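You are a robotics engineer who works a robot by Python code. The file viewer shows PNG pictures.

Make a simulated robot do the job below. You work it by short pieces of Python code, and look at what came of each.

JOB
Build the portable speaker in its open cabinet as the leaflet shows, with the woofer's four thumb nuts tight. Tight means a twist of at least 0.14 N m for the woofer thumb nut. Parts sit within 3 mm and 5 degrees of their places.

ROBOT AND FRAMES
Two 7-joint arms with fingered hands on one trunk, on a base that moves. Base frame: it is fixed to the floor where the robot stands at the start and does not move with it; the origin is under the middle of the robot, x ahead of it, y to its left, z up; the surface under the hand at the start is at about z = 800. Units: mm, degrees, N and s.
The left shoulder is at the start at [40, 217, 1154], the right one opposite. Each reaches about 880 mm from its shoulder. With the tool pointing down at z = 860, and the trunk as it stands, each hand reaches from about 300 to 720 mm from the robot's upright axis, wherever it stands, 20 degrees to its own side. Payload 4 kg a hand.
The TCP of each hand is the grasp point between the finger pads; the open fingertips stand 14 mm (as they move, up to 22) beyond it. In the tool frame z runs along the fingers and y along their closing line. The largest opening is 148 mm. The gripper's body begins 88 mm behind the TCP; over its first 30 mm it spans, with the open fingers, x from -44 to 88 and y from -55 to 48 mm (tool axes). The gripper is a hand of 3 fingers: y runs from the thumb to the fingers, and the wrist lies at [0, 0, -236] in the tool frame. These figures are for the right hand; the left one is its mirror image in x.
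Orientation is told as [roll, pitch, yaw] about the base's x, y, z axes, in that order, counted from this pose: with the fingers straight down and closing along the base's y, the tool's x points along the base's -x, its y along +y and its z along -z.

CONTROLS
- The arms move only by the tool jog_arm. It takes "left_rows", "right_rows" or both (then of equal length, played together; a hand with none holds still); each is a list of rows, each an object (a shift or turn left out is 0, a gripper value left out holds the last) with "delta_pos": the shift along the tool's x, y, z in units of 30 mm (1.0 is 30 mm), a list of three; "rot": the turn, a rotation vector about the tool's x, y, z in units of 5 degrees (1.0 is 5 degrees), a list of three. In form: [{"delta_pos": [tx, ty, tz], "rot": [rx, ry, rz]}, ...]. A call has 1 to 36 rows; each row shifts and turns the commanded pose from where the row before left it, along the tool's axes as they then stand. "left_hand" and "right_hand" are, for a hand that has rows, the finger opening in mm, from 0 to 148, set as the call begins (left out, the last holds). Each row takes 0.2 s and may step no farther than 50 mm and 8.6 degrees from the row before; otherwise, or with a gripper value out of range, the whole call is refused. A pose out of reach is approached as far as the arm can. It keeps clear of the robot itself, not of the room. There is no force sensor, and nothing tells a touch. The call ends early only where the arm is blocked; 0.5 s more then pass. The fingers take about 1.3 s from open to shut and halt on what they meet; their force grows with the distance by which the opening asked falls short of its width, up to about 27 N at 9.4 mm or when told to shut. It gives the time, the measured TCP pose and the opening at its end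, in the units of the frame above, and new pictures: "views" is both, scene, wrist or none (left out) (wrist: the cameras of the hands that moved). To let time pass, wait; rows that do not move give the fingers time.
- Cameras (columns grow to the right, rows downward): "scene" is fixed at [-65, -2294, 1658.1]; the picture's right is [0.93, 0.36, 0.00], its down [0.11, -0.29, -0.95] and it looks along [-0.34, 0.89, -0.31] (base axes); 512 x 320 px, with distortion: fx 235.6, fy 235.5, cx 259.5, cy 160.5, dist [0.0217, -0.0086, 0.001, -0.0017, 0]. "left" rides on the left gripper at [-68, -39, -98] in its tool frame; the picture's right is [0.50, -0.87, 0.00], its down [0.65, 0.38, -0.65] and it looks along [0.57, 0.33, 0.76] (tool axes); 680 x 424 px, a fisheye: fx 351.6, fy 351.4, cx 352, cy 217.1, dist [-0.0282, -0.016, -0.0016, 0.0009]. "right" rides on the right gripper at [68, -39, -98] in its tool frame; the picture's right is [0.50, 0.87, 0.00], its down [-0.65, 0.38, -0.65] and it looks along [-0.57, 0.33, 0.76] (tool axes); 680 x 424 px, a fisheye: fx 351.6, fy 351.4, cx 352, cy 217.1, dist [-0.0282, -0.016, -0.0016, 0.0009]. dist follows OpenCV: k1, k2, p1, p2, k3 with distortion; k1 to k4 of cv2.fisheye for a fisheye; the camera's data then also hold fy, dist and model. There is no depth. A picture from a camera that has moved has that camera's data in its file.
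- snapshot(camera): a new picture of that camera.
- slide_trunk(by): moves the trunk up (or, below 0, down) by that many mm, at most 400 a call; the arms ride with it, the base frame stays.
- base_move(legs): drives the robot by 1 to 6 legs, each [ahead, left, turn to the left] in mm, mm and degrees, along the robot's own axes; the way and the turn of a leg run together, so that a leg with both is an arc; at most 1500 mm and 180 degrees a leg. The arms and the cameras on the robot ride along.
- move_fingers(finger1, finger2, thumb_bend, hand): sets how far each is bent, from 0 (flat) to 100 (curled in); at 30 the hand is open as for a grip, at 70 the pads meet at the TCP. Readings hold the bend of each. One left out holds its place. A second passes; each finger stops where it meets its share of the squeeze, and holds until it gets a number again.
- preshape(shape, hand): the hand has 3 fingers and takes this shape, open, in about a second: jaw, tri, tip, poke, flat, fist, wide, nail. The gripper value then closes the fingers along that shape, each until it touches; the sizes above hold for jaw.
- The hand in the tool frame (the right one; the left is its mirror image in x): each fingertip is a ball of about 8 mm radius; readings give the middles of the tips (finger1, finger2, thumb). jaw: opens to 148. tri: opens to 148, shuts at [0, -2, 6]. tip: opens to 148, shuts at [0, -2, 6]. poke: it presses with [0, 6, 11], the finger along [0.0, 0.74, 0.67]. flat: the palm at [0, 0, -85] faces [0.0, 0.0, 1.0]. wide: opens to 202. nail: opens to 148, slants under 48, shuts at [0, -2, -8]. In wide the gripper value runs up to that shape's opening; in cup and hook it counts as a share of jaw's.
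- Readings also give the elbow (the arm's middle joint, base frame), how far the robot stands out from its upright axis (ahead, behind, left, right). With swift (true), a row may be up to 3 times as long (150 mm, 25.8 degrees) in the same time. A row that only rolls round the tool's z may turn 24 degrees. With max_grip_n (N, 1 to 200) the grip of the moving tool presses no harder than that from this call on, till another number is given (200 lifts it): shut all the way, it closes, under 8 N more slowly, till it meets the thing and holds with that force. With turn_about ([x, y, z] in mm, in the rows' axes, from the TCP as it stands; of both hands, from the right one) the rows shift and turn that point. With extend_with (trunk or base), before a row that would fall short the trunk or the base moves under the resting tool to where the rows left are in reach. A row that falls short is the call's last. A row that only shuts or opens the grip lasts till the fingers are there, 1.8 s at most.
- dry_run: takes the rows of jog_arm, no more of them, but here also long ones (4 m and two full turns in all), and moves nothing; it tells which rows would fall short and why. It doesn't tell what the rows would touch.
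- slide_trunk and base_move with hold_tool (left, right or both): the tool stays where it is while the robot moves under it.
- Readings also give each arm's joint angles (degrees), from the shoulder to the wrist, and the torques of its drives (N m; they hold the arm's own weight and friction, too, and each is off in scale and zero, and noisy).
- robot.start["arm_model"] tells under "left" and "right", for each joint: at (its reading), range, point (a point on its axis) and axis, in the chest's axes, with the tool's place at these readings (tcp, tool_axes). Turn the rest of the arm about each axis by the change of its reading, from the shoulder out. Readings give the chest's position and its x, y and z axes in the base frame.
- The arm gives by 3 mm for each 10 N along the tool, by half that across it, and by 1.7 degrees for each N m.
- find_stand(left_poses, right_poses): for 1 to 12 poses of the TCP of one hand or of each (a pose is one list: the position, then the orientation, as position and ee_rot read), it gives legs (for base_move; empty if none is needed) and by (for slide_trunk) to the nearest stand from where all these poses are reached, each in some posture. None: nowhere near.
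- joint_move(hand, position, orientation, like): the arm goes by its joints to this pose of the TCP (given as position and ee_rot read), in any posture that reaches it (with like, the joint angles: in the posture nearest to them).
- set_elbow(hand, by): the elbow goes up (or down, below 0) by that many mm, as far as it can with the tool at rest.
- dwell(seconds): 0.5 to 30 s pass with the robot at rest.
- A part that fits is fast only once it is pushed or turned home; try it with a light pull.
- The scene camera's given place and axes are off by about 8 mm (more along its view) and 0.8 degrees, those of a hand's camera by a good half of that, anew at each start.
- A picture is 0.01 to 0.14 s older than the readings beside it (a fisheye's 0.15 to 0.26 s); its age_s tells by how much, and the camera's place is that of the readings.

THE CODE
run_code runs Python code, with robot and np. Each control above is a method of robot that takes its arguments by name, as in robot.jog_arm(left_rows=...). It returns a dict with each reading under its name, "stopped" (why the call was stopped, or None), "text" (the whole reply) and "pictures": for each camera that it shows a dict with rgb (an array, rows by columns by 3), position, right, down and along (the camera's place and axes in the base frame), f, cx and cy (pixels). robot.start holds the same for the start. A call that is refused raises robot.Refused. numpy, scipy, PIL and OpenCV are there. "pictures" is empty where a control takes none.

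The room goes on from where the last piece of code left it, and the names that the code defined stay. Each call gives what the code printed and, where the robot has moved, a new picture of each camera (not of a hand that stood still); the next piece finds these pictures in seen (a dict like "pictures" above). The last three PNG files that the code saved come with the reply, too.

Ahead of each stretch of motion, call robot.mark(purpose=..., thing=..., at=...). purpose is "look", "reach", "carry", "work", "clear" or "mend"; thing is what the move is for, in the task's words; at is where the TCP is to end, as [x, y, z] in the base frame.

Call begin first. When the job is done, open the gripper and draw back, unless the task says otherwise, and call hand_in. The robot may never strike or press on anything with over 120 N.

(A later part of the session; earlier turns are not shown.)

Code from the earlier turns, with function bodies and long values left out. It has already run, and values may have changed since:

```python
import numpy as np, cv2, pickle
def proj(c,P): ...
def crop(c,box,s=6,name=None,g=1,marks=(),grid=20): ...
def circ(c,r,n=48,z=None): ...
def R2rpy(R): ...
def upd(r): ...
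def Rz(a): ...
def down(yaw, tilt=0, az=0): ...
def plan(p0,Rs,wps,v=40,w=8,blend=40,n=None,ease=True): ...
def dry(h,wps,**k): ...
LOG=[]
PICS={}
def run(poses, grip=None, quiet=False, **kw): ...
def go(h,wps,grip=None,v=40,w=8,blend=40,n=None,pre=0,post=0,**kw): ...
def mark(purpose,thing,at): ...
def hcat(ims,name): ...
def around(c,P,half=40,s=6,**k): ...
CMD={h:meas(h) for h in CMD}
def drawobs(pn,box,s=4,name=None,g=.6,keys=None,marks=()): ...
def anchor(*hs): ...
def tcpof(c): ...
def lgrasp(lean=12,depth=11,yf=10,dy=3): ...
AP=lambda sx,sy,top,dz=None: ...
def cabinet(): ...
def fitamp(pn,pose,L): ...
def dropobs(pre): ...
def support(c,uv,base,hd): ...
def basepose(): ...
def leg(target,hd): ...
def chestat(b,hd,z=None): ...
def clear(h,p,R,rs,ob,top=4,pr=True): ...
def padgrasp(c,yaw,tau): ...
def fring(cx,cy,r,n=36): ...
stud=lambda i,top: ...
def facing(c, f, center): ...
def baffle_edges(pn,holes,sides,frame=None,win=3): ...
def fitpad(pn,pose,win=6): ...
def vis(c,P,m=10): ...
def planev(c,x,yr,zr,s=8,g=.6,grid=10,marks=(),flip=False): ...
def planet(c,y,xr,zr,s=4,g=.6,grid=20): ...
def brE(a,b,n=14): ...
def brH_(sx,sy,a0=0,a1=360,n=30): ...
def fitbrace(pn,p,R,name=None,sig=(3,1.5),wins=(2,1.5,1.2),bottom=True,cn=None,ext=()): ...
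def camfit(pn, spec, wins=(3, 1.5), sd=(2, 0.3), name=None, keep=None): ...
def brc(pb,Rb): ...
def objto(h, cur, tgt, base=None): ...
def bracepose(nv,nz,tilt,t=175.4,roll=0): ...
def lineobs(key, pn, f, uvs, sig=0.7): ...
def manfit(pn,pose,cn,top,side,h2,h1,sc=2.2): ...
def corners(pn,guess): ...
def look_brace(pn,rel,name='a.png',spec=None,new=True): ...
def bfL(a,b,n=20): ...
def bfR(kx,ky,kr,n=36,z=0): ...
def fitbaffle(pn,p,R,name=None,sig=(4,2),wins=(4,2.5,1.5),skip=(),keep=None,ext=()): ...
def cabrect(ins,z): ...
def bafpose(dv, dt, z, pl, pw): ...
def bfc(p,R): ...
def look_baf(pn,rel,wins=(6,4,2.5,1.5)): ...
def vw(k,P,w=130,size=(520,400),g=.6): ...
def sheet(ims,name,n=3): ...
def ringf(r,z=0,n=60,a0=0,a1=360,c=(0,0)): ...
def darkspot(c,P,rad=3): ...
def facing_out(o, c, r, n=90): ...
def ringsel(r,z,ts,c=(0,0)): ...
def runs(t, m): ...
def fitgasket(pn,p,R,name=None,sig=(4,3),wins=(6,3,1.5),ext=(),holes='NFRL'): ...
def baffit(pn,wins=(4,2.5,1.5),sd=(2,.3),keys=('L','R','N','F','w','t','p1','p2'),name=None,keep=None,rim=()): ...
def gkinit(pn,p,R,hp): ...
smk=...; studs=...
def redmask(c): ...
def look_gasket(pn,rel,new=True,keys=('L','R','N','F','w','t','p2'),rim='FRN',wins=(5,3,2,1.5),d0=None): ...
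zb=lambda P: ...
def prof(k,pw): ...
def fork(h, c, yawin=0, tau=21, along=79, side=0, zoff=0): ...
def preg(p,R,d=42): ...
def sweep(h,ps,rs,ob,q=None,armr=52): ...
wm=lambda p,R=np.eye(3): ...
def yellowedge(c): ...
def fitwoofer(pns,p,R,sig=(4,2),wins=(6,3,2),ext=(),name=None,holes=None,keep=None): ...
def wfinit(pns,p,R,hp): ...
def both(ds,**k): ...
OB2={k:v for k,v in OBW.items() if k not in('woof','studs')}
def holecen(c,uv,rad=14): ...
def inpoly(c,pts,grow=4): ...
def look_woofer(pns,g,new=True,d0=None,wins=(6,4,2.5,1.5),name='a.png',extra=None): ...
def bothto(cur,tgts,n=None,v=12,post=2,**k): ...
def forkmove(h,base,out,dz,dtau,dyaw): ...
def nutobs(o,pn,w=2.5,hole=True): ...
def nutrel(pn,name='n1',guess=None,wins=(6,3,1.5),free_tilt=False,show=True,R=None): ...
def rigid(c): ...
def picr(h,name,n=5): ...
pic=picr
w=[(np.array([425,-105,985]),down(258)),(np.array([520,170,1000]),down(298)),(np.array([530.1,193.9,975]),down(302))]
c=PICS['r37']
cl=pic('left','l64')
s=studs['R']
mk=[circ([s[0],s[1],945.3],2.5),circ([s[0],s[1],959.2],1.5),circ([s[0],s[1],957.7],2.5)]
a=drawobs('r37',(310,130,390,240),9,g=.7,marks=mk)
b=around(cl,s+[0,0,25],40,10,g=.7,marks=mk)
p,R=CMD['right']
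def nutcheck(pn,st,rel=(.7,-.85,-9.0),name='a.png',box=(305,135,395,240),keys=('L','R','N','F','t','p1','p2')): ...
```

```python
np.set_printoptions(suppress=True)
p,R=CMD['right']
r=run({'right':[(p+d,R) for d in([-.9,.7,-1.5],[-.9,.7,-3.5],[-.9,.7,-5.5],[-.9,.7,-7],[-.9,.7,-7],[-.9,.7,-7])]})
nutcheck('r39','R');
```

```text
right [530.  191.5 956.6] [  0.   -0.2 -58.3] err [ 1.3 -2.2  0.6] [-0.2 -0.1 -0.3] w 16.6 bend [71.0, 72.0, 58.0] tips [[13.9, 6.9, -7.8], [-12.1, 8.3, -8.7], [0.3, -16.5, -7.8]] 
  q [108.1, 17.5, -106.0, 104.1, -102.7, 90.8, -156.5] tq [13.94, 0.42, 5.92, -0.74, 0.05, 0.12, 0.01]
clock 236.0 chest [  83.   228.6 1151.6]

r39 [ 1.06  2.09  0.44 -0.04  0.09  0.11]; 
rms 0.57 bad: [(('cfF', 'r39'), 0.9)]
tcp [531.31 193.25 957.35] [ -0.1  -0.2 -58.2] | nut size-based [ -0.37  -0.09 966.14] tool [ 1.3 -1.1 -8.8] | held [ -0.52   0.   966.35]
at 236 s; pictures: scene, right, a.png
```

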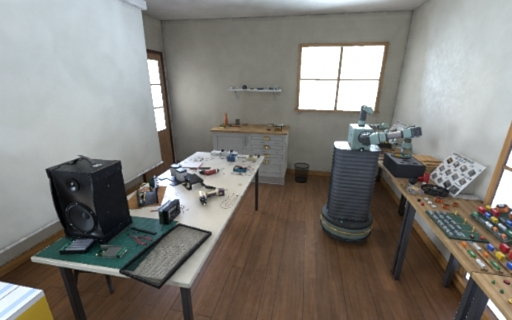

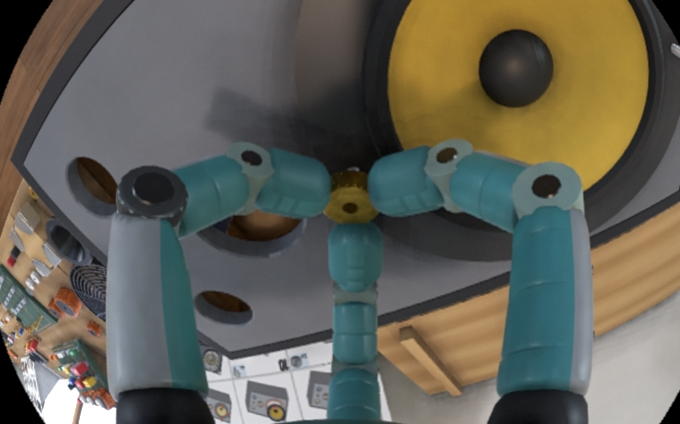

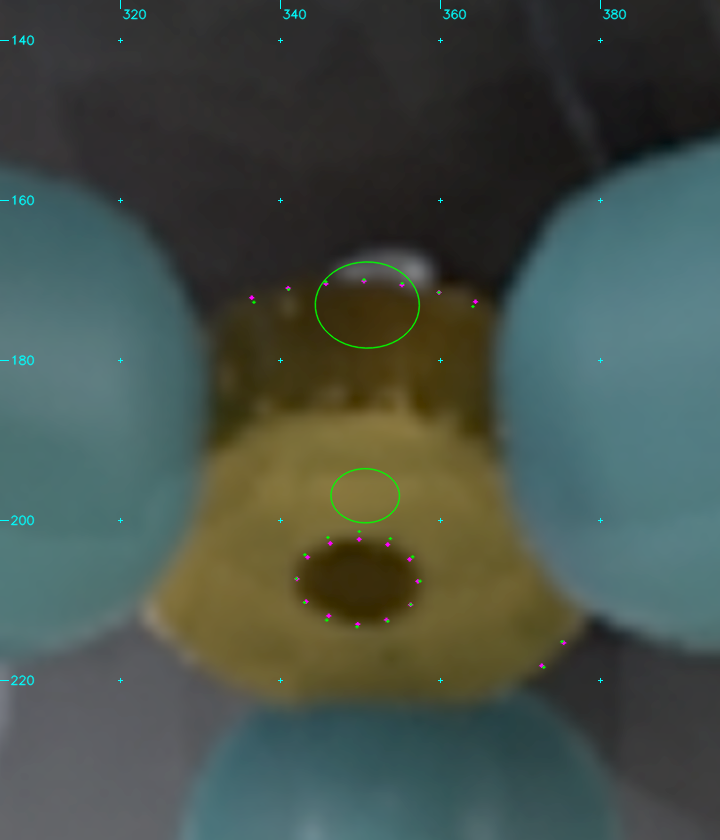

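```python
mark('work','woofer thumb nut',(530.1,193.9,946))
def roll(h,deg,dz=0,step=22,post=2,pre=(),grip=None,**kw):
    p,R=CMD[h]; n=int(np.ceil(abs(deg)/step)); ps=list(pre)
    if pre: p,R=pre[-1]
    ps+=[(p+[0,0,dz*(i+1)/n],Rz(deg*(i+1)/n)@R) for i in range(n)]; ps+=[ps[-1]]*post
    return run({h:ps},None if grip is None else {h:grip},**kw)
p,R=CMD['right']
r=roll('right',-90,pre=[(p+[0,0,-1.5],R)])
nutcheck('r40','R');
```

```text
right [530.  193.1 956.3] [   0.1   -0.4 -148.1] err [ 1.3 -0.6  1.8] [-0.3  0.3 -0.1] w 16.7 bend [72.0, 72.0, 58.0] tips [[13.4, 7.0, -8.8], [-12.1, 8.3, -8.7], [-0.3, -16.3, -9.4]] 
  q [103.9, 18.2, -100.6, 103.8, -108.2, 97.4, -68.5] tq [14.15, 0.67, 6.3, -1.19, -0.32, -0.22, 0.03]
clock 237.9 chest [  82.8  228.5 1151.6]

r40 [0.67 0.03 0.17 0.05 0.05 0.19]; 
rms 0.32 bad: []
tcp [530.77 192.36 955.56] [  -0.    -0.4 -147.9] | nut size-based [  2.27   1.75 966.54] tool [  3.  -2. -11.] | held [  1.46   0.31 964.54]
at 238 s; pictures: scene, right, a.png
```

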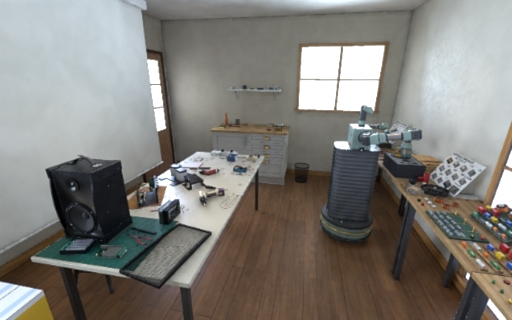

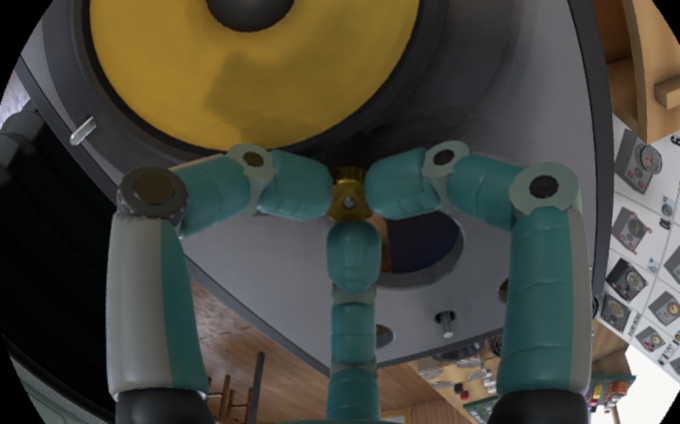

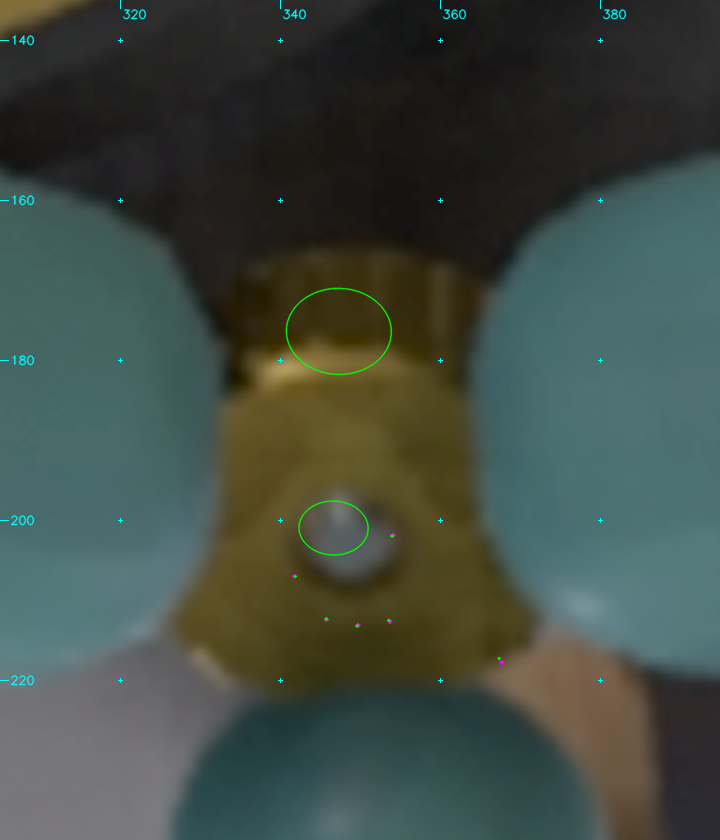

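```python
p,R=CMD['right']
r=roll('right',95,dz=0,pre=[(p,R),(p+[-.5,.6,-2.5],R),(p+[-.5,.6,-4.5],R)],grip=30)
def look(pn,st,box=(305,150,395,250),name='a.png',keys=('L','R','N','F','t','p1','p2')):
    c=pic('right',pn) if pn not in PICS else PICS[pn]
    baffit(pn,sd=(2,.15),keys=keys); p,R=tcpof(c); s=studs[st]
    print('tcp',p.round(2),R2rpy(R).round(1),'stud in tool',(R.T@(np.array([s[0],s[1],p[2]+8])-p)).round(2))
    return crop(c,box,8,name=name,g=.6,marks=[np.array([s[0],s[1],z]) for z in(945,950,955,960,965)])
look('r41','R');
```

```text
right [530.3 194.5 951.6] [ -0.1   0.1 -53. ] err [2.1 0.2 1.6] [0.  0.1 0. ] w 28.6 bend [68.0, 67.0, 55.0] tips [[19.1, 11.1, -8.8], [-19.5, 10.9, -8.2], [0.1, -23.6, -8.3]] 
  q [108.4, 17.1, -107.7, 104.2, -101.4, 88.5, -160.9] tq [14.07, -0.24, 6.1, -1.25, 0.01, -0.01, -0.03]
clock 241.1 chest [  82.9  228.3 1151.6]

r41 [-0.45  0.51  0.01 -0.16  0.05 -0.28]; 
rms 0.6 bad: [(('cfF', 'r41'), 1.0)]
tcp [529.97 193.98 951.07] [ -0.2   0.  -53.3] stud in tool [-0.11  0.02 -8.  ]
at 241 s; pictures: scene, right, a.png
```

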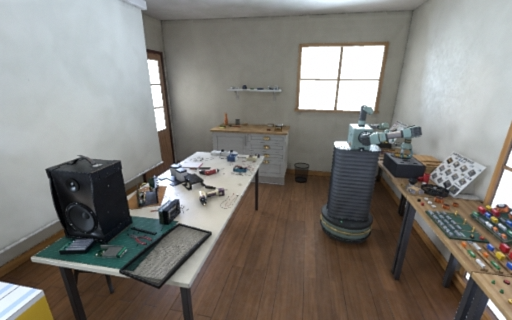

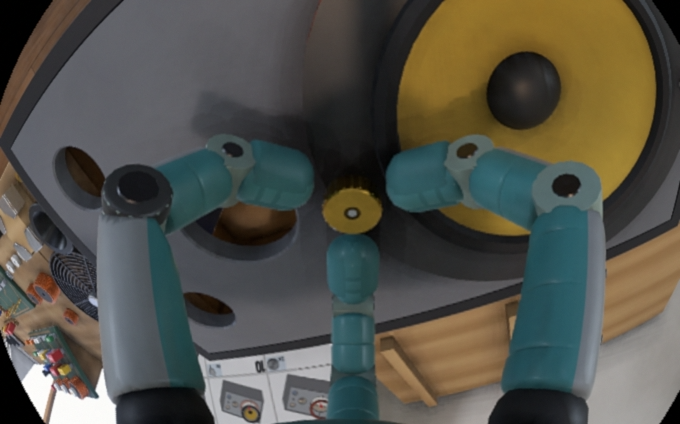

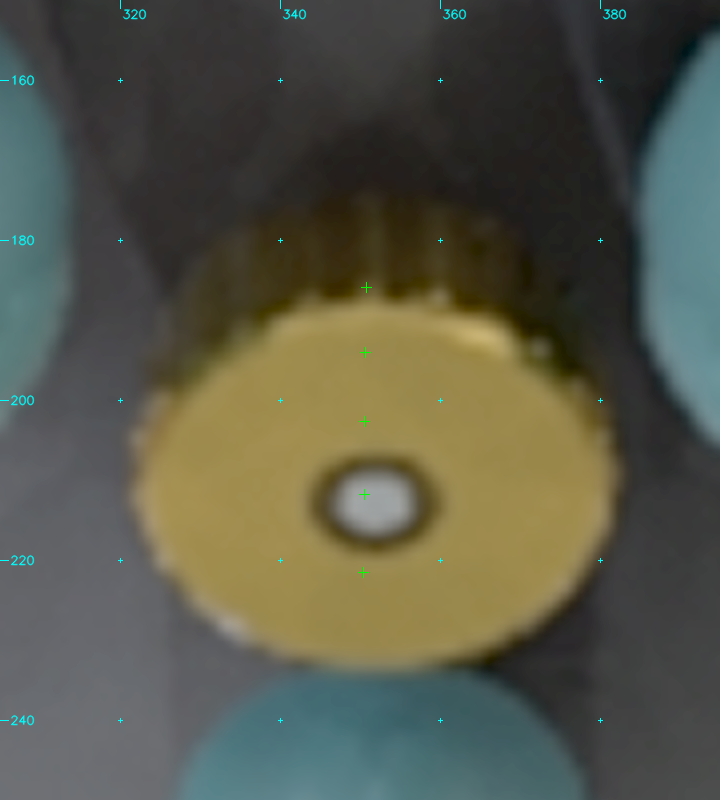

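```python
def tq(h='right',n=30):
    T=[];C=[]
    for i in range(n):
        r=robot.snapshot(camera=h); 
        if h+'_joint torques' not in r: print(r.keys()); break
        T.append(r[h+'_joint torques']); C.append(r['clock'])
    return np.array(T),C
T,C=tq(n=12); print(T,C)
```

```text
dict_keys(['stopped', 'text', 'taken', 'pictures'])
[] []
at 241 s; pictures: none, as the robot has not moved
```

```python
p,R=CMD['right']
r=run({'right':[(p+[0,0,-1],R)]},{'right':0},max_grip_n=10)
r=roll('right',-320,dz=-1.5,swift=True)
look('r42','R');
```

```text
right [530.8 193.  950. ] [ -0.1  -0.1 -53.1] err [ 2.6 -1.3  1. ] [-0.1  0.  -0.1] w 15.7 bend [72.0, 72.0, 59.0] tips [[12.9, 6.7, -8.3], [-13.2, 6.8, -9.4], [0.3, -15.3, -9.7]] 
  q [108.4, 17.0, -107.8, 104.2, -101.5, 88.5, -160.7] tq [13.59, 0.99, 6.01, -0.59, -0.09, 0.0, -0.01]
clock 242.5 chest [  83.   228.6 1151.6]
right [529.2 193.8 948.7] [ -0.3   0.2 -13.4] err [ 1.  -0.5  1.2] [-0.2  0.3 -0.4] w 14.8 bend [72.0, 72.0, 59.0] tips [[14.1, 7.0, -8.3], [-13.2, 6.8, -9.4], [0.3, -15.3, -9.7]] 
  q [84.6, 17.6, -75.6, 103.9, -139.4, 130.6, 141.0] tq [13.21, -0.13, 5.65, 0.65, -0.2, 0.15, -0.01]
clock 246.2 chest [  83.6  228.6 1146.4]

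r42 [ 1.04  0.05 -0.57 -0.02  0.06  0.6 ]; 
rms 0.45 bad: []
tcp [530.23 193.3  948.29] [ -0.3   0.2 -12.7] stud in tool [ 0.32  0.52 -8.  ]
at 246 s; pictures: scene, right, a.png
```

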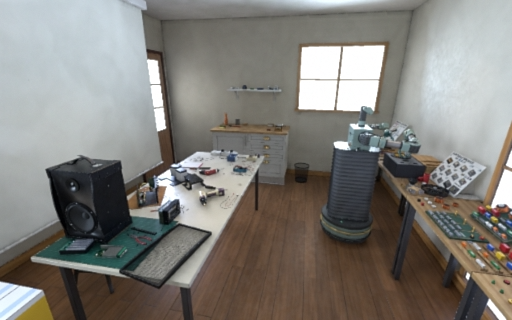

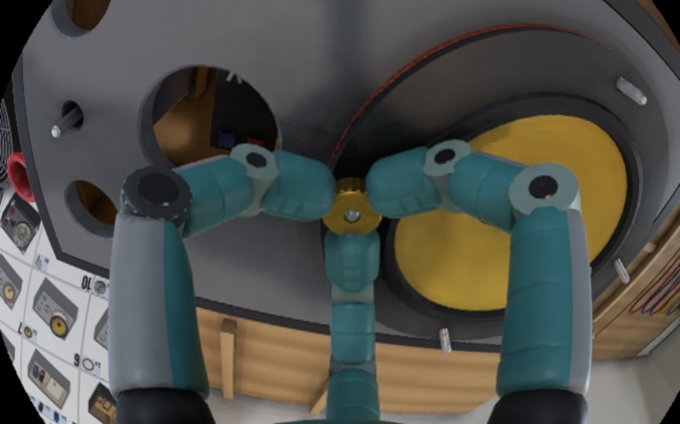

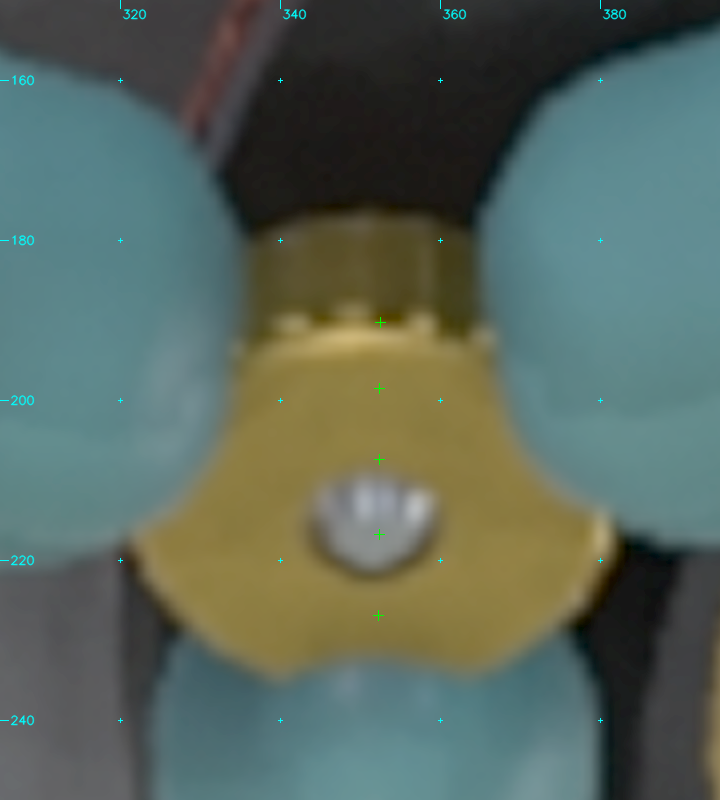

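```python
def stroke(deg=320,dz=0,F=10,back=None,shift=(0,0,0),op=27,quiet=True):
    p,R=CMD['right']; back=deg if back is None else back
    r=roll('right',back,step=23.5,pre=[(p,R)],post=0,grip=op,quiet=quiet)
    p,R=CMD['right']
    r=run({'right':[(p+np.array(shift),R)]},{'right':0},max_grip_n=F,quiet=quiet)
    if np.any(shift): r=run({'right':[CMD['right']]},{'right':0},max_grip_n=F,quiet=quiet)
    return roll('right',-deg,dz=dz,step=23,swift=bool(dz))
r=stroke(320,dz=-1)
look('r43','R');
```

```text
right [530.1 195.  946.8] [  0.1   0.2 -13.3] err [1.9 0.7 0.3] [ 0.1  0.2 -0.3] w 9.5 bend [73.0, 73.0, 61.0] tips [[11.2, 5.9, -8.1], [-9.2, 6.2, -8.9], [-0.3, -11.9, -9.0]] 
  q [83.9, 17.7, -75.5, 104.3, -139.8, 130.1, 141.4] tq [13.43, -0.08, 6.28, 2.28, 0.09, 0.32, 0.02]
clock 255.7 chest [  83.8  229.3 1151.6]

r43 [-0.07 -0.15 -0.1  -0.07  0.11  0.61]; 
rms 0.45 bad: []
tcp [529.93 193.6  946.77] [ -0.    0.3 -12.7] stud in tool [-0.04  0.34 -8.  ]
at 256 s; pictures: scene, right, a.png
```

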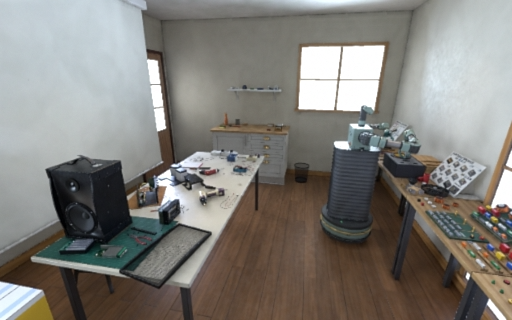

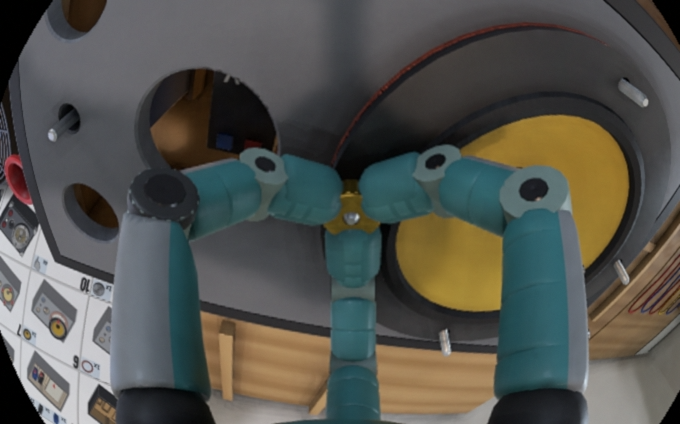

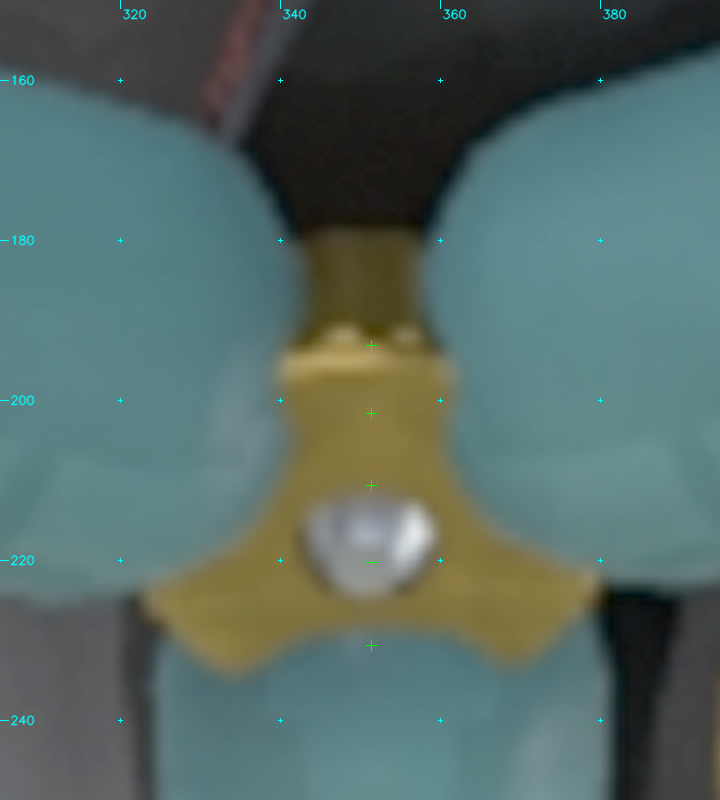

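```python
for t in LOG[-6:]:
    print([l for l in t.split('\n') if l.startswith(('clock','right_pos','right_grip','right_fingertips','right_joint torq','right_ee'))])
print(LOG[-1][-600:])
ims=[crop(PICS[k],(230,130,480,300),3,g=.6,grid=0) for k in('r41','r42','r43')]
cl=pic('left','l65'); ims.append(crop(cl,(340,0,500,100),5,g=.6,grid=0))
sheet([cv2.resize(i,(750,510)) for i in ims],'a.png',2)
sheet([crop(PICS[k],(331,195,371,235),12,g=.8,grid=10) for k in('r41','r42','r43')],'b.png',3)
```

```text
['clock: 241.1', 'right_position: [490.4, 280.2, 951.6]', 'right_ee_rot: [-0.1, 0.1, -43.4]', 'right_grip_width: 28.6', 'right_fingertips: [[19.1, 11.1, -8.8], [-19.5, 10.9, -8.2], [0.1, -23.6, -8.3]]', 'right_joint torques: [14.07, -0.24, 6.1, -1.25, 0.01, -0.01, -0.03]']
['clock: 242.5', 'right_position: [491.2, 278.8, 950.0]', 'right_ee_rot: [-0.1, -0.1, -43.5]', 'right_grip_width: 15.7', 'right_fingertips: [[12.9, 6.7, -8.3], [-13.2, 6.8, -9.4], [0.3, -15.3, -9.7]]', 'right_joint torques: [13.59, 0.99, 6.01, -0.59, -0.09, 0.0, -0.01]']
['clock: 246.2', 'right_position: [489.5, 279.3, 948.7]', 'right_ee_rot: [-0.3, 0.2, -3.8]', 'right_grip_width: 14.8', 'right_fingertips: [[14.1, 7.0, -8.3], [-13.2, 6.8, -9.4], [0.3, -15.3, -9.7]]', 'right_joint torques: [13.21, -0.13, 5.65, 0.65, -0.2, 0.15, -0.01]']
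['clock: 250.7', 'right_position: [489.9, 279.4, 946.8]', 'right_ee_rot: [0.1, -0.2, -43.6]', 'right_grip_width: 27.3', 'right_fingertips: [[17.2, 11.2, -8.1], [-18.7, 10.0, -7.4], [0.1, -21.3, -8.7]]', 'right_joint torques: [13.73, 0.04, 5.56, -0.43, -0.02, -0.05, -0.13]']
['clock: 252.0', 'right_position: [490.0, 279.4, 947.0]', 'right_ee_rot: [0.0, -0.3, -43.6]', 'right_grip_width: 11.2', 'right_fingertips: [[11.2, 5.9, -8.1], [-10.7, 6.5, -8.5], [0.8, -13.2, -8.7]]', 'right_joint torques: [13.25, 0.04, 5.25, -0.9, -0.13, -0.02, -0.01]']
['clock: 255.7', 'right_position: [490.2, 280.7, 946.8]', 'right_ee_rot: [0.1, 0.2, -3.7]', 'right_grip_width: 9.5', 'right_fingertips: [[11.2, 5.9, -8.1], [-9.2, 6.2, -8.9], [-0.3, -11.9, -9.0]]', 'right_joint torques: [13.43, -0.08, 6.28, 2.28, 0.09, 0.32, 0.02]']
il
right_bend: [73.0, 73.0, 61.0]
right_fingertips: [[11.2, 5.9, -8.1], [-9.2, 6.2, -8.9], [-0.3, -11.9, -9.0]]
right_joint angles: [83.9, 17.7, -75.5, 104.3, -139.8, 130.1, 141.4]
right_joint torques: [13.43, -0.08, 6.28, 2.28, 0.09, 0.32, 0.02]
right_elbow: [481.1, 3.1, 1121.8]
right joints allow a turn about the tool's z of: [50.0, -330.0]
trunk travel left (down, up): [-321.0, 185.0]
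robot x, y, heading: [40.7, 236.5, 9.3]
stands out: [517.0, 276.0, 640.0, 360.0]
chest position: [44.4, 240.1, 1151.6]
chest axes: [[0.9869, 0.1615, -0.0042], [-0.1615, 0.9869, -0.0022], [0.0038, 0.0028, 1.0]]
at 256 s; pictures: a.png, b.png
```

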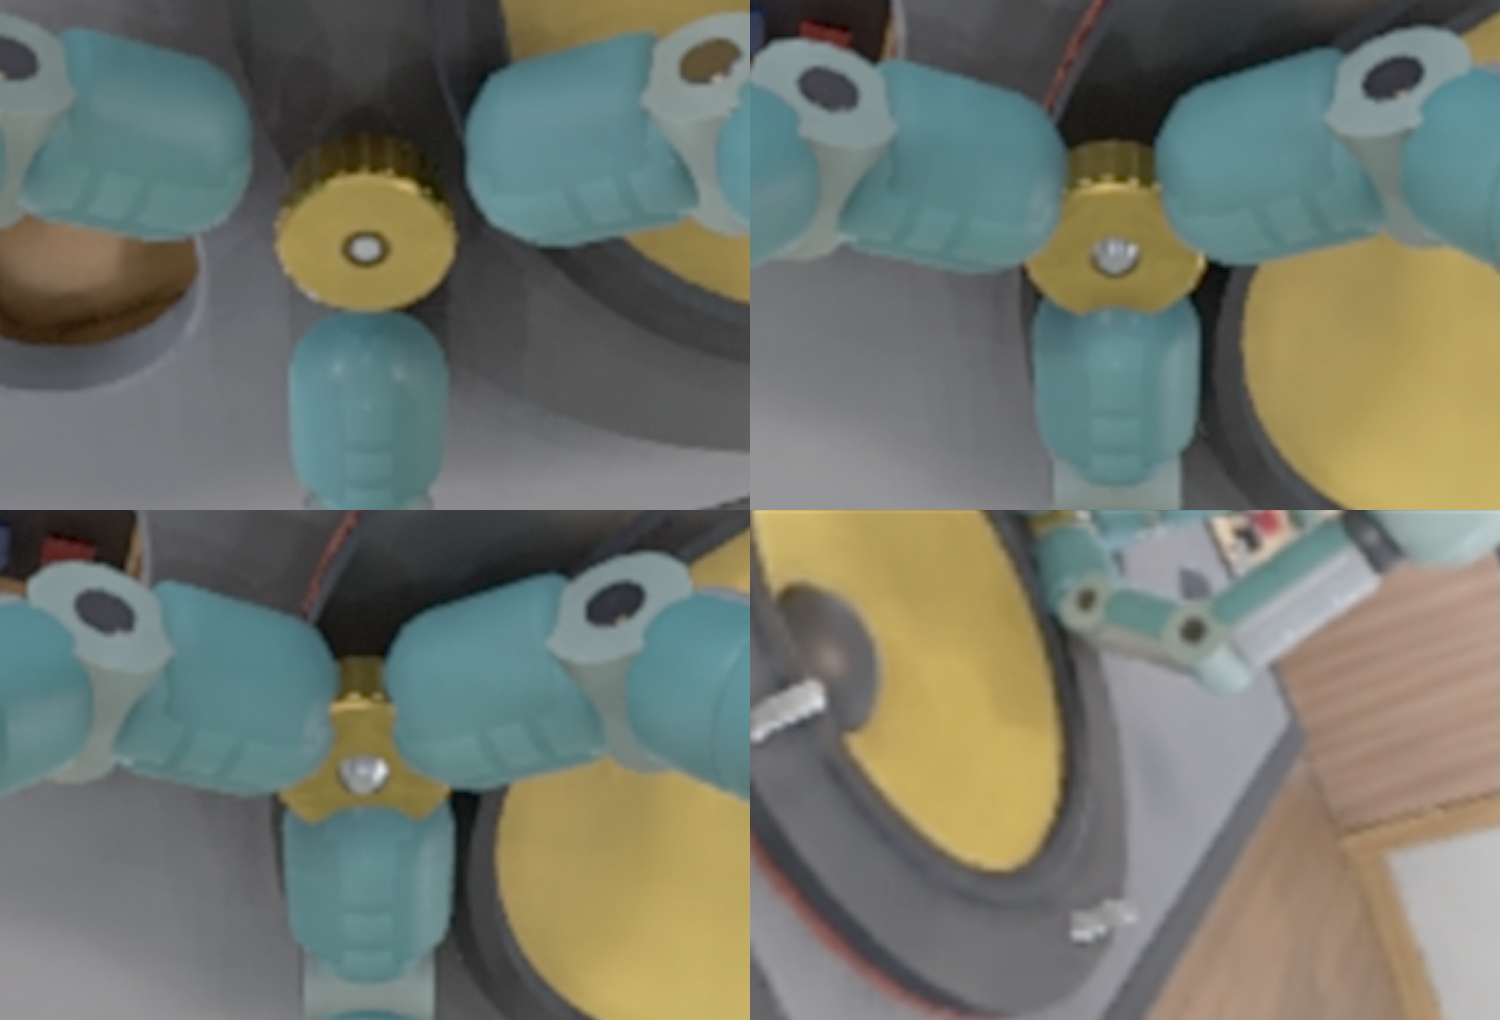

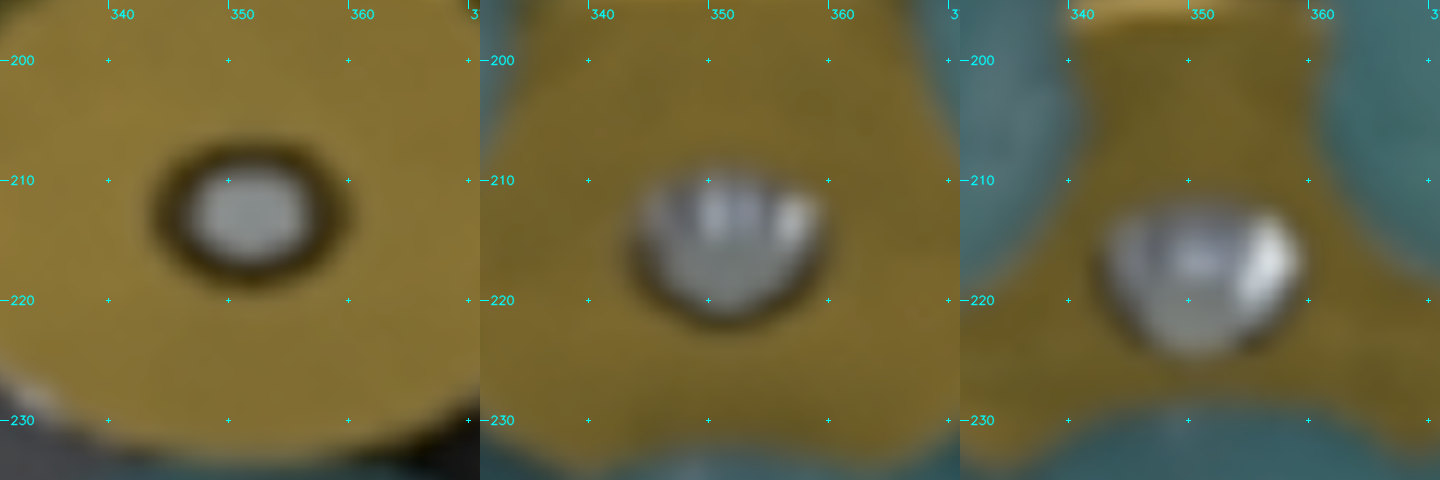

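```python
r=roll('right',-22,step=11)
c=pic('right','r44')
sheet([crop(PICS[k],(321,170,381,240),11,g=.6,grid=10) for k in('r43','r44')],'b.png',2)
```

```text
right [530.4 195.1 947.3] [ -0.1   0.2 -35.2] err [2.2 0.8 0.8] [ 0.   0.2 -0.2] w 9.5 bend [73.0, 73.0, 61.0] tips [[10.6, 6.2, -7.6], [-9.2, 6.2, -8.9], [-0.6, -12.7, -9.2]] 
  q [81.8, 17.1, -72.6, 104.0, -144.4, 134.8, 159.9] tq [12.62, 0.57, 5.02, 0.99, -0.13, -0.08, -0.07]
clock 256.6 chest [  83.   229.1 1151.4]
at 257 s; pictures: scene, right, b.png
```

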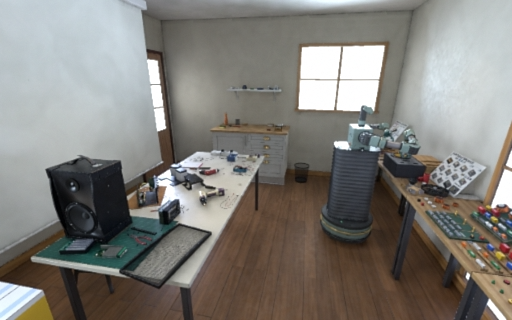

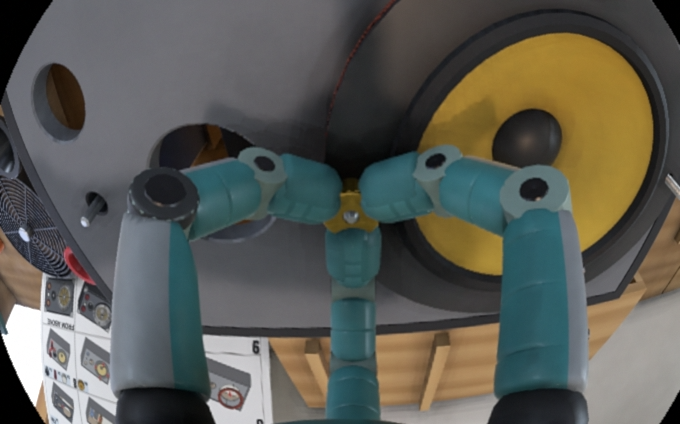

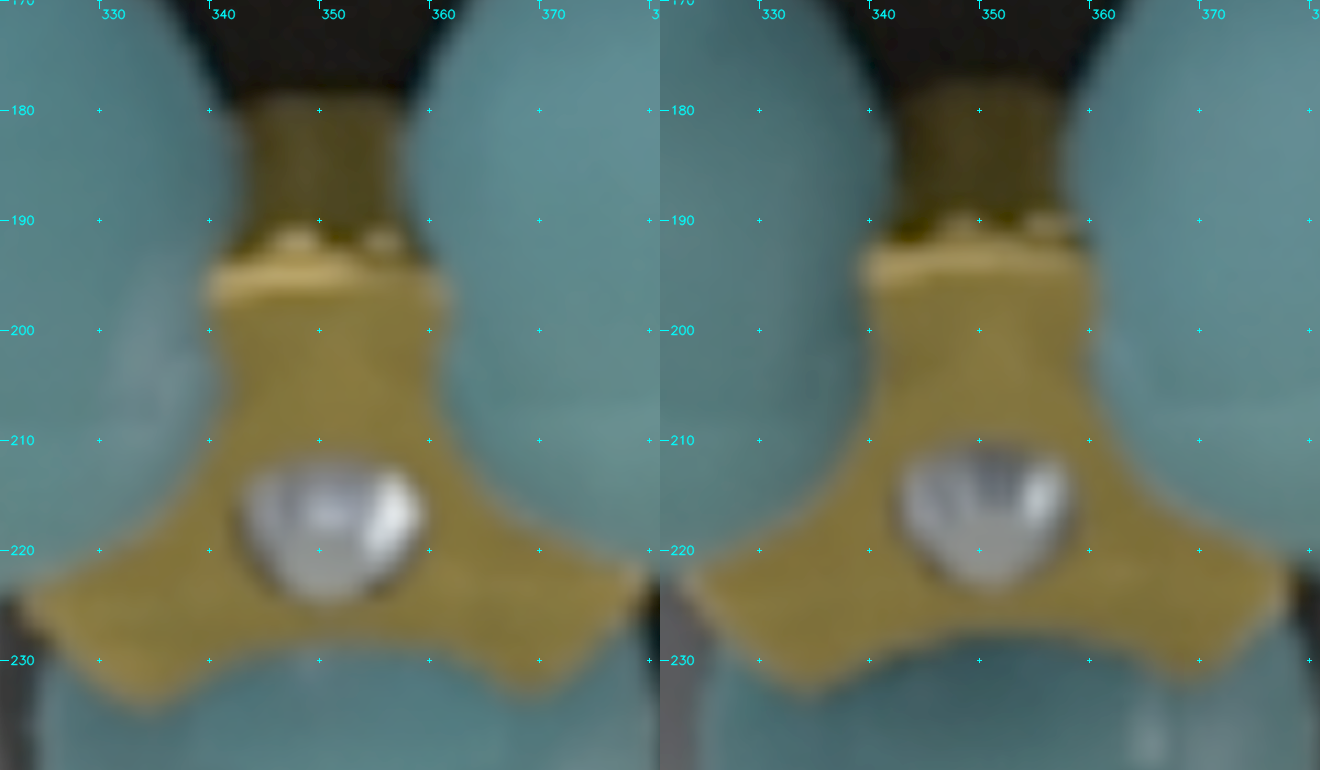

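```python
ims=[]
for pn,st in(('r40','N'),('r42','N'),('r42','F'),('r43','L'),('r43','F'),('r43','N')):
    s=studs[st]; c=PICS[pn]
    mk=[circ([s[0],s[1],945.],2.5),circ([s[0],s[1],960.6],1.5)]
    im=around(c,s+[0,0,18],22,10,g=.7,marks=mk,grid=10); cv2.putText(im,pn+st,(5,430),0,.6,(0,255,0),1); ims.append(im[:440,:440])
sheet(ims,'a.png',3)
for pn,st in(('r40','N'),('r42','N'),('r42','F'),('r43','L')):
    s=studs[st]; print(pn,st,np.linalg.norm(proj(PICS[pn],s+[0,0,20])-proj(PICS[pn],s+[0,0,19])).round(2),'px/mm')
```

```text
r40 N 1.78 px/mm
r42 N 1.91 px/mm
r42 F 1.49 px/mm
r43 L 1.46 px/mm
at 257 s; pictures: a.png
```

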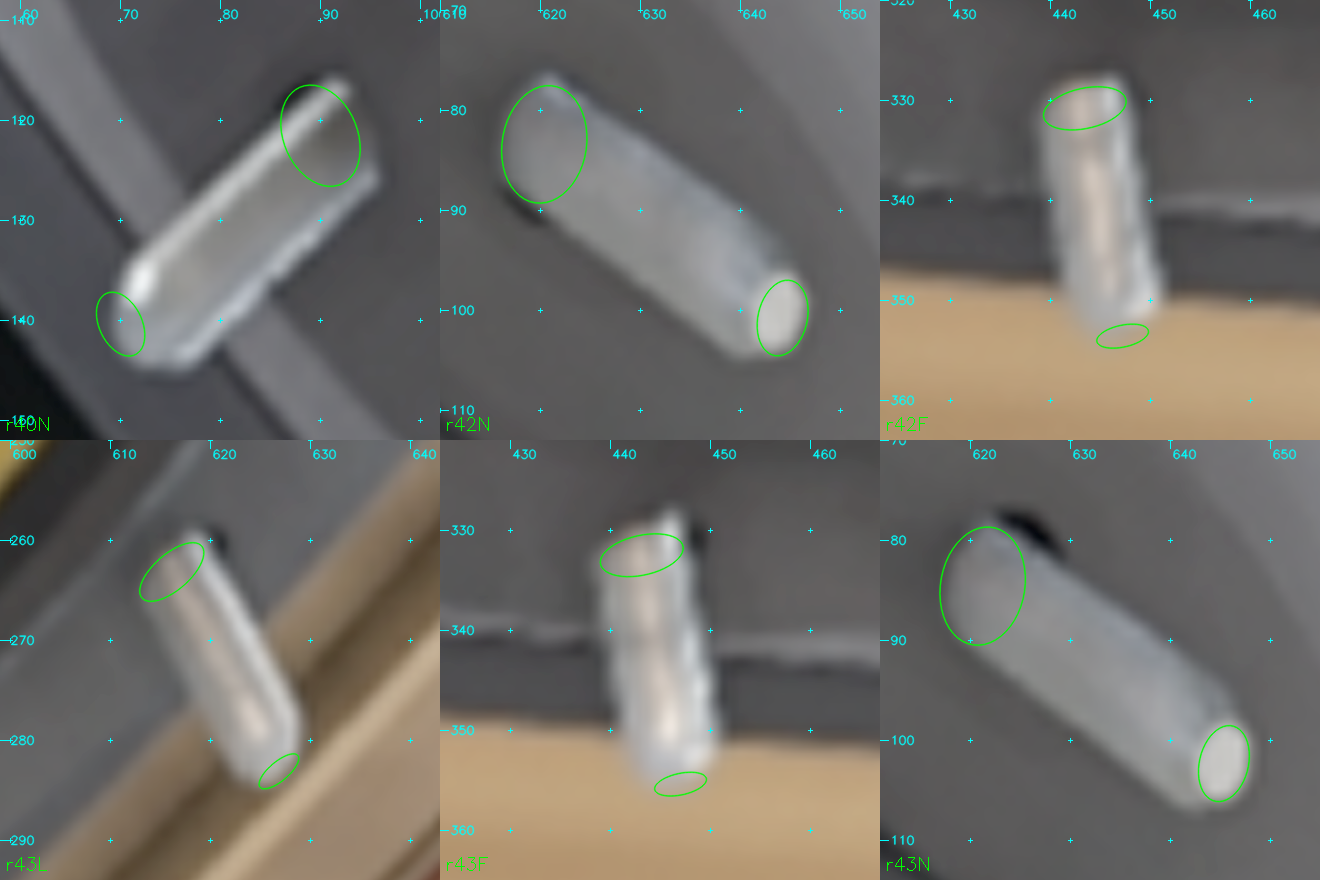

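```python
p,R=CMD['right']
r=run({'right':[(p+[0,0,z],R) for z in(1.5,3,3,3)]})
c=pic('right','r45')
sheet([crop(PICS[k],(321,170,381,240),11,g=.6,grid=10) for k in('r44','r45')],'b.png',2)
```

```text
right [530.3 194.7 948.4] [ -0.2   0.3 -35.2] err [ 2.1  0.4 -1.1] [ 0.   0.4 -0.2] w 8.1 bend [73.0, 73.0, 61.0] tips [[11.2, 6.0, -7.5], [-10.8, 6.1, -7.7], [0.1, -12.8, -7.5]] 
  q [82.0, 17.1, -72.7, 104.1, -144.2, 134.9, 159.9] tq [15.82, 0.15, 7.93, 1.24, -0.3, -0.07, 0.01]
clock 257.7 chest [  84.   228.6 1151.5]
at 258 s; pictures: scene, b.png
```

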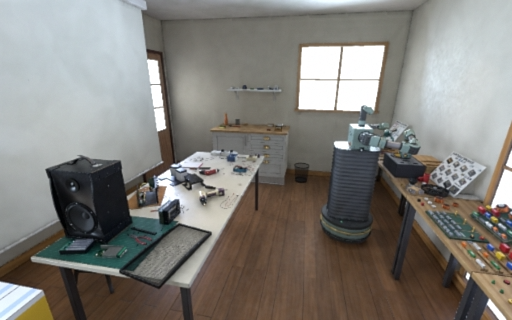

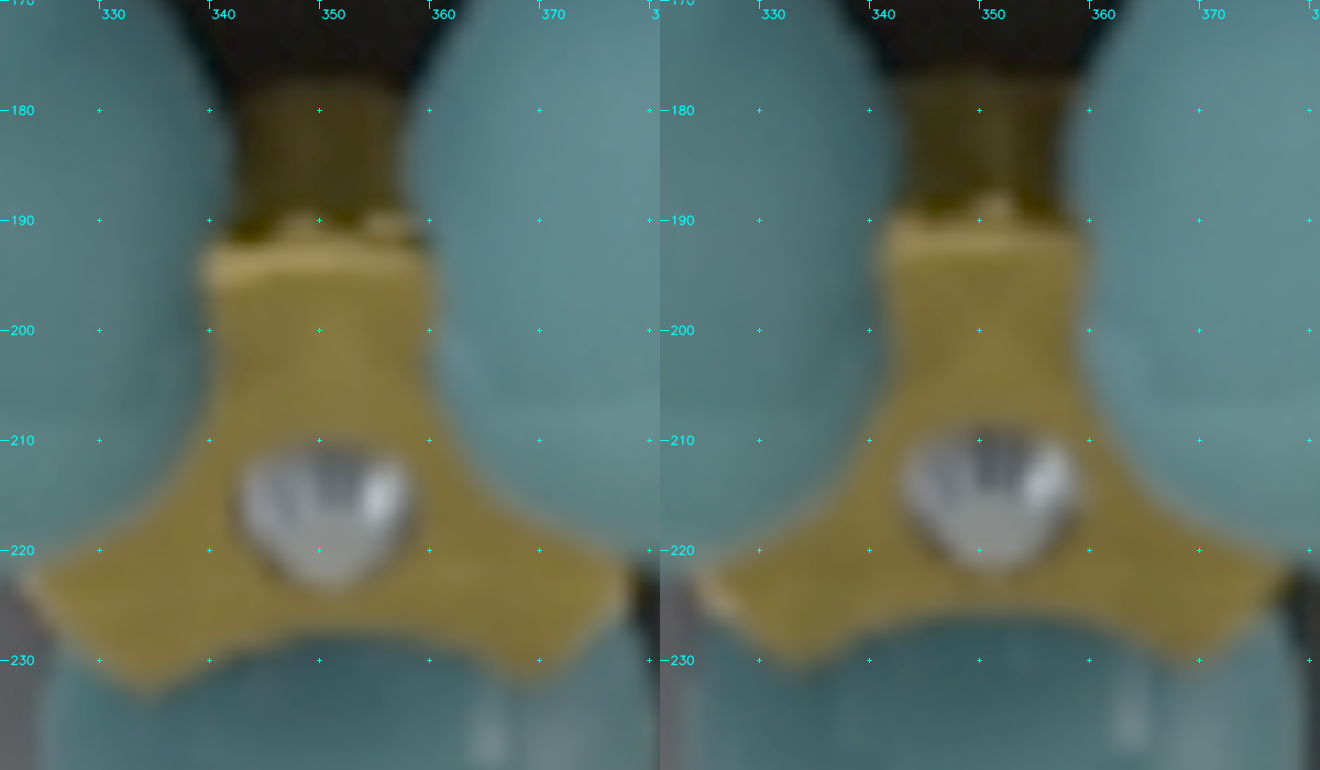

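```python
p,R=CMD['right']
r=run({'right':[(p,R)]*2},{'right':27},quiet=True)
r=roll('right',342,dz=16,step=23,post=0,swift=True,quiet=True)
r=upd(robot.preshape(shape='tri',hand='right'))
p,R=CMD['right']
r=run({'right':[(p+[0,0,-z],R) for z in(0,0,0,1,2,2)]},{'right':27})
look('r46','R');
```

```text
right [529.5 193.8 964.3] [ -0.2   0.  -53.1] err [ 1.3 -0.5  0.8] [-0.1  0.2 -0.1] w 26.2 bend [63.0, 62.0, 63.0] tips [[18.5, 11.7, 6.1], [-18.7, 10.1, 6.2], [-1.3, -21.0, 5.9]] 
  q [110.1, 17.1, -107.0, 104.0, -100.0, 89.8, -161.9] tq [13.31, 0.51, 6.07, -1.08, -0.09, -0.17, 0.05]
clock 268.2 chest [  83.7  229.7 1149.7]

r46 [ 0.09  1.19  0.56 -0.2   0.01 -0.06]; 
rms 0.53 bad: []
tcp [529.47 194.67 964.68] [ -0.3  -0.1 -53.1] stud in tool [-0.98 -0.01 -8.  ]
at 268 s; pictures: scene, right, a.png
```

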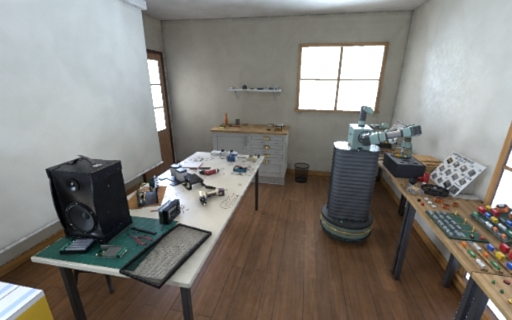

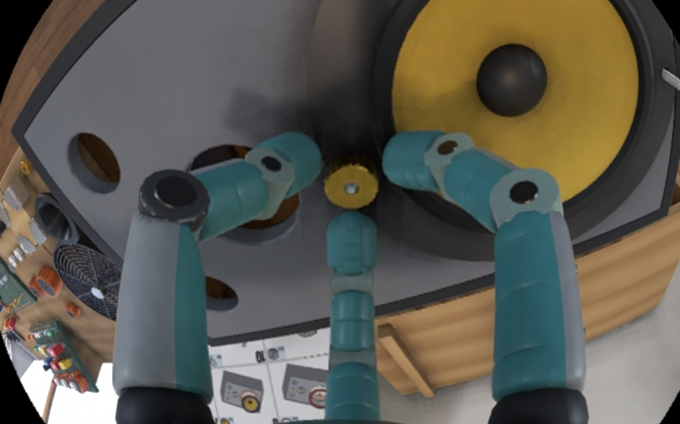

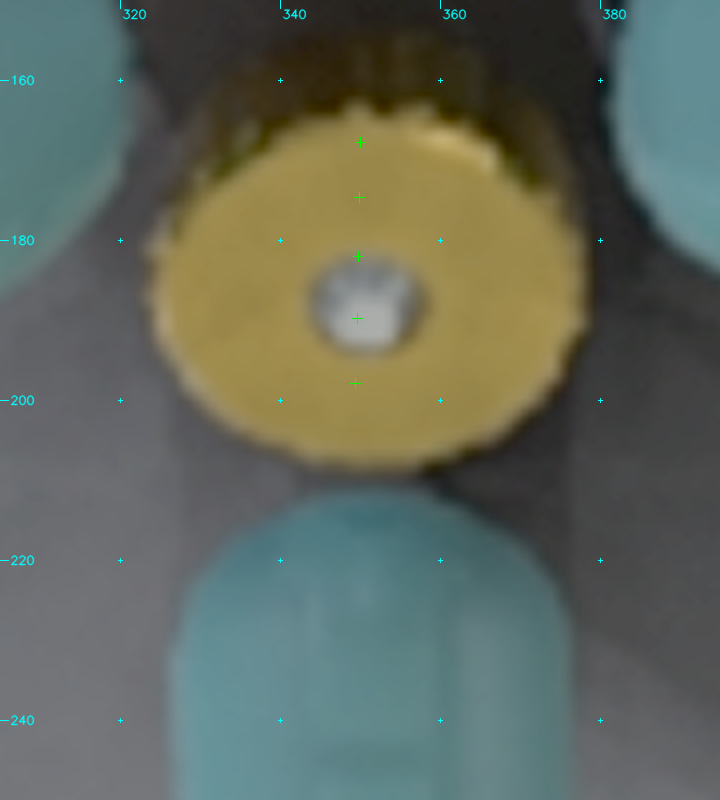

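```python
p,R=CMD['right']
r=run({'right':[(p+[0.3,-.3,-1.5],R)]},{'right':0},max_grip_n=10)
r=roll('right',-330,step=23.6)
look('r47','R');
```

```text
right [528.8 191.5 963.1] [ -0.1   0.  -53.1] err [ 0.3 -2.5  1.1] [-0.1  0.1 -0.1] w 8.2 bend [66.0, 67.0, 68.0] tips [[12.6, 7.4, 6.0], [-11.6, 6.6, 6.6], [-0.7, -13.0, 6.9]] 
  q [109.9, 17.1, -107.1, 103.9, -100.2, 89.7, -161.9] tq [13.47, -0.28, 6.0, -1.31, -0.18, -0.19, 0.0]
clock 269.0 chest [  83.3  229.5 1149.7]
right [530.2 193.3 961.9] [ -0.1   0.1 -23.2] err [ 1.7 -0.7 -0.1] [-0.1  0.1 -0.2] w 12.6 bend [68.0, 69.0, 67.0] tips [[11.2, 6.1, 3.5], [-9.4, 5.2, 5.4], [0.1, -11.9, 4.7]] 
  q [85.1, 17.3, -74.6, 103.8, -139.9, 132.3, 150.0] tq [15.85, -0.11, 7.39, 0.37, -0.31, -0.31, -0.07]
clock 272.9 chest [  83.5  228.8 1151.6]

r47 [ 0.37  0.31 -0.04 -0.14  0.01  0.14]; 
rms 0.53 bad: [(('cfp1', 'r47'), 0.9)]
tcp [530.39 193.23 961.57] [ -0.3   0.  -23. ] stud in tool [ 0.56  0.47 -8.  ]
at 273 s; pictures: scene, right, a.png
```

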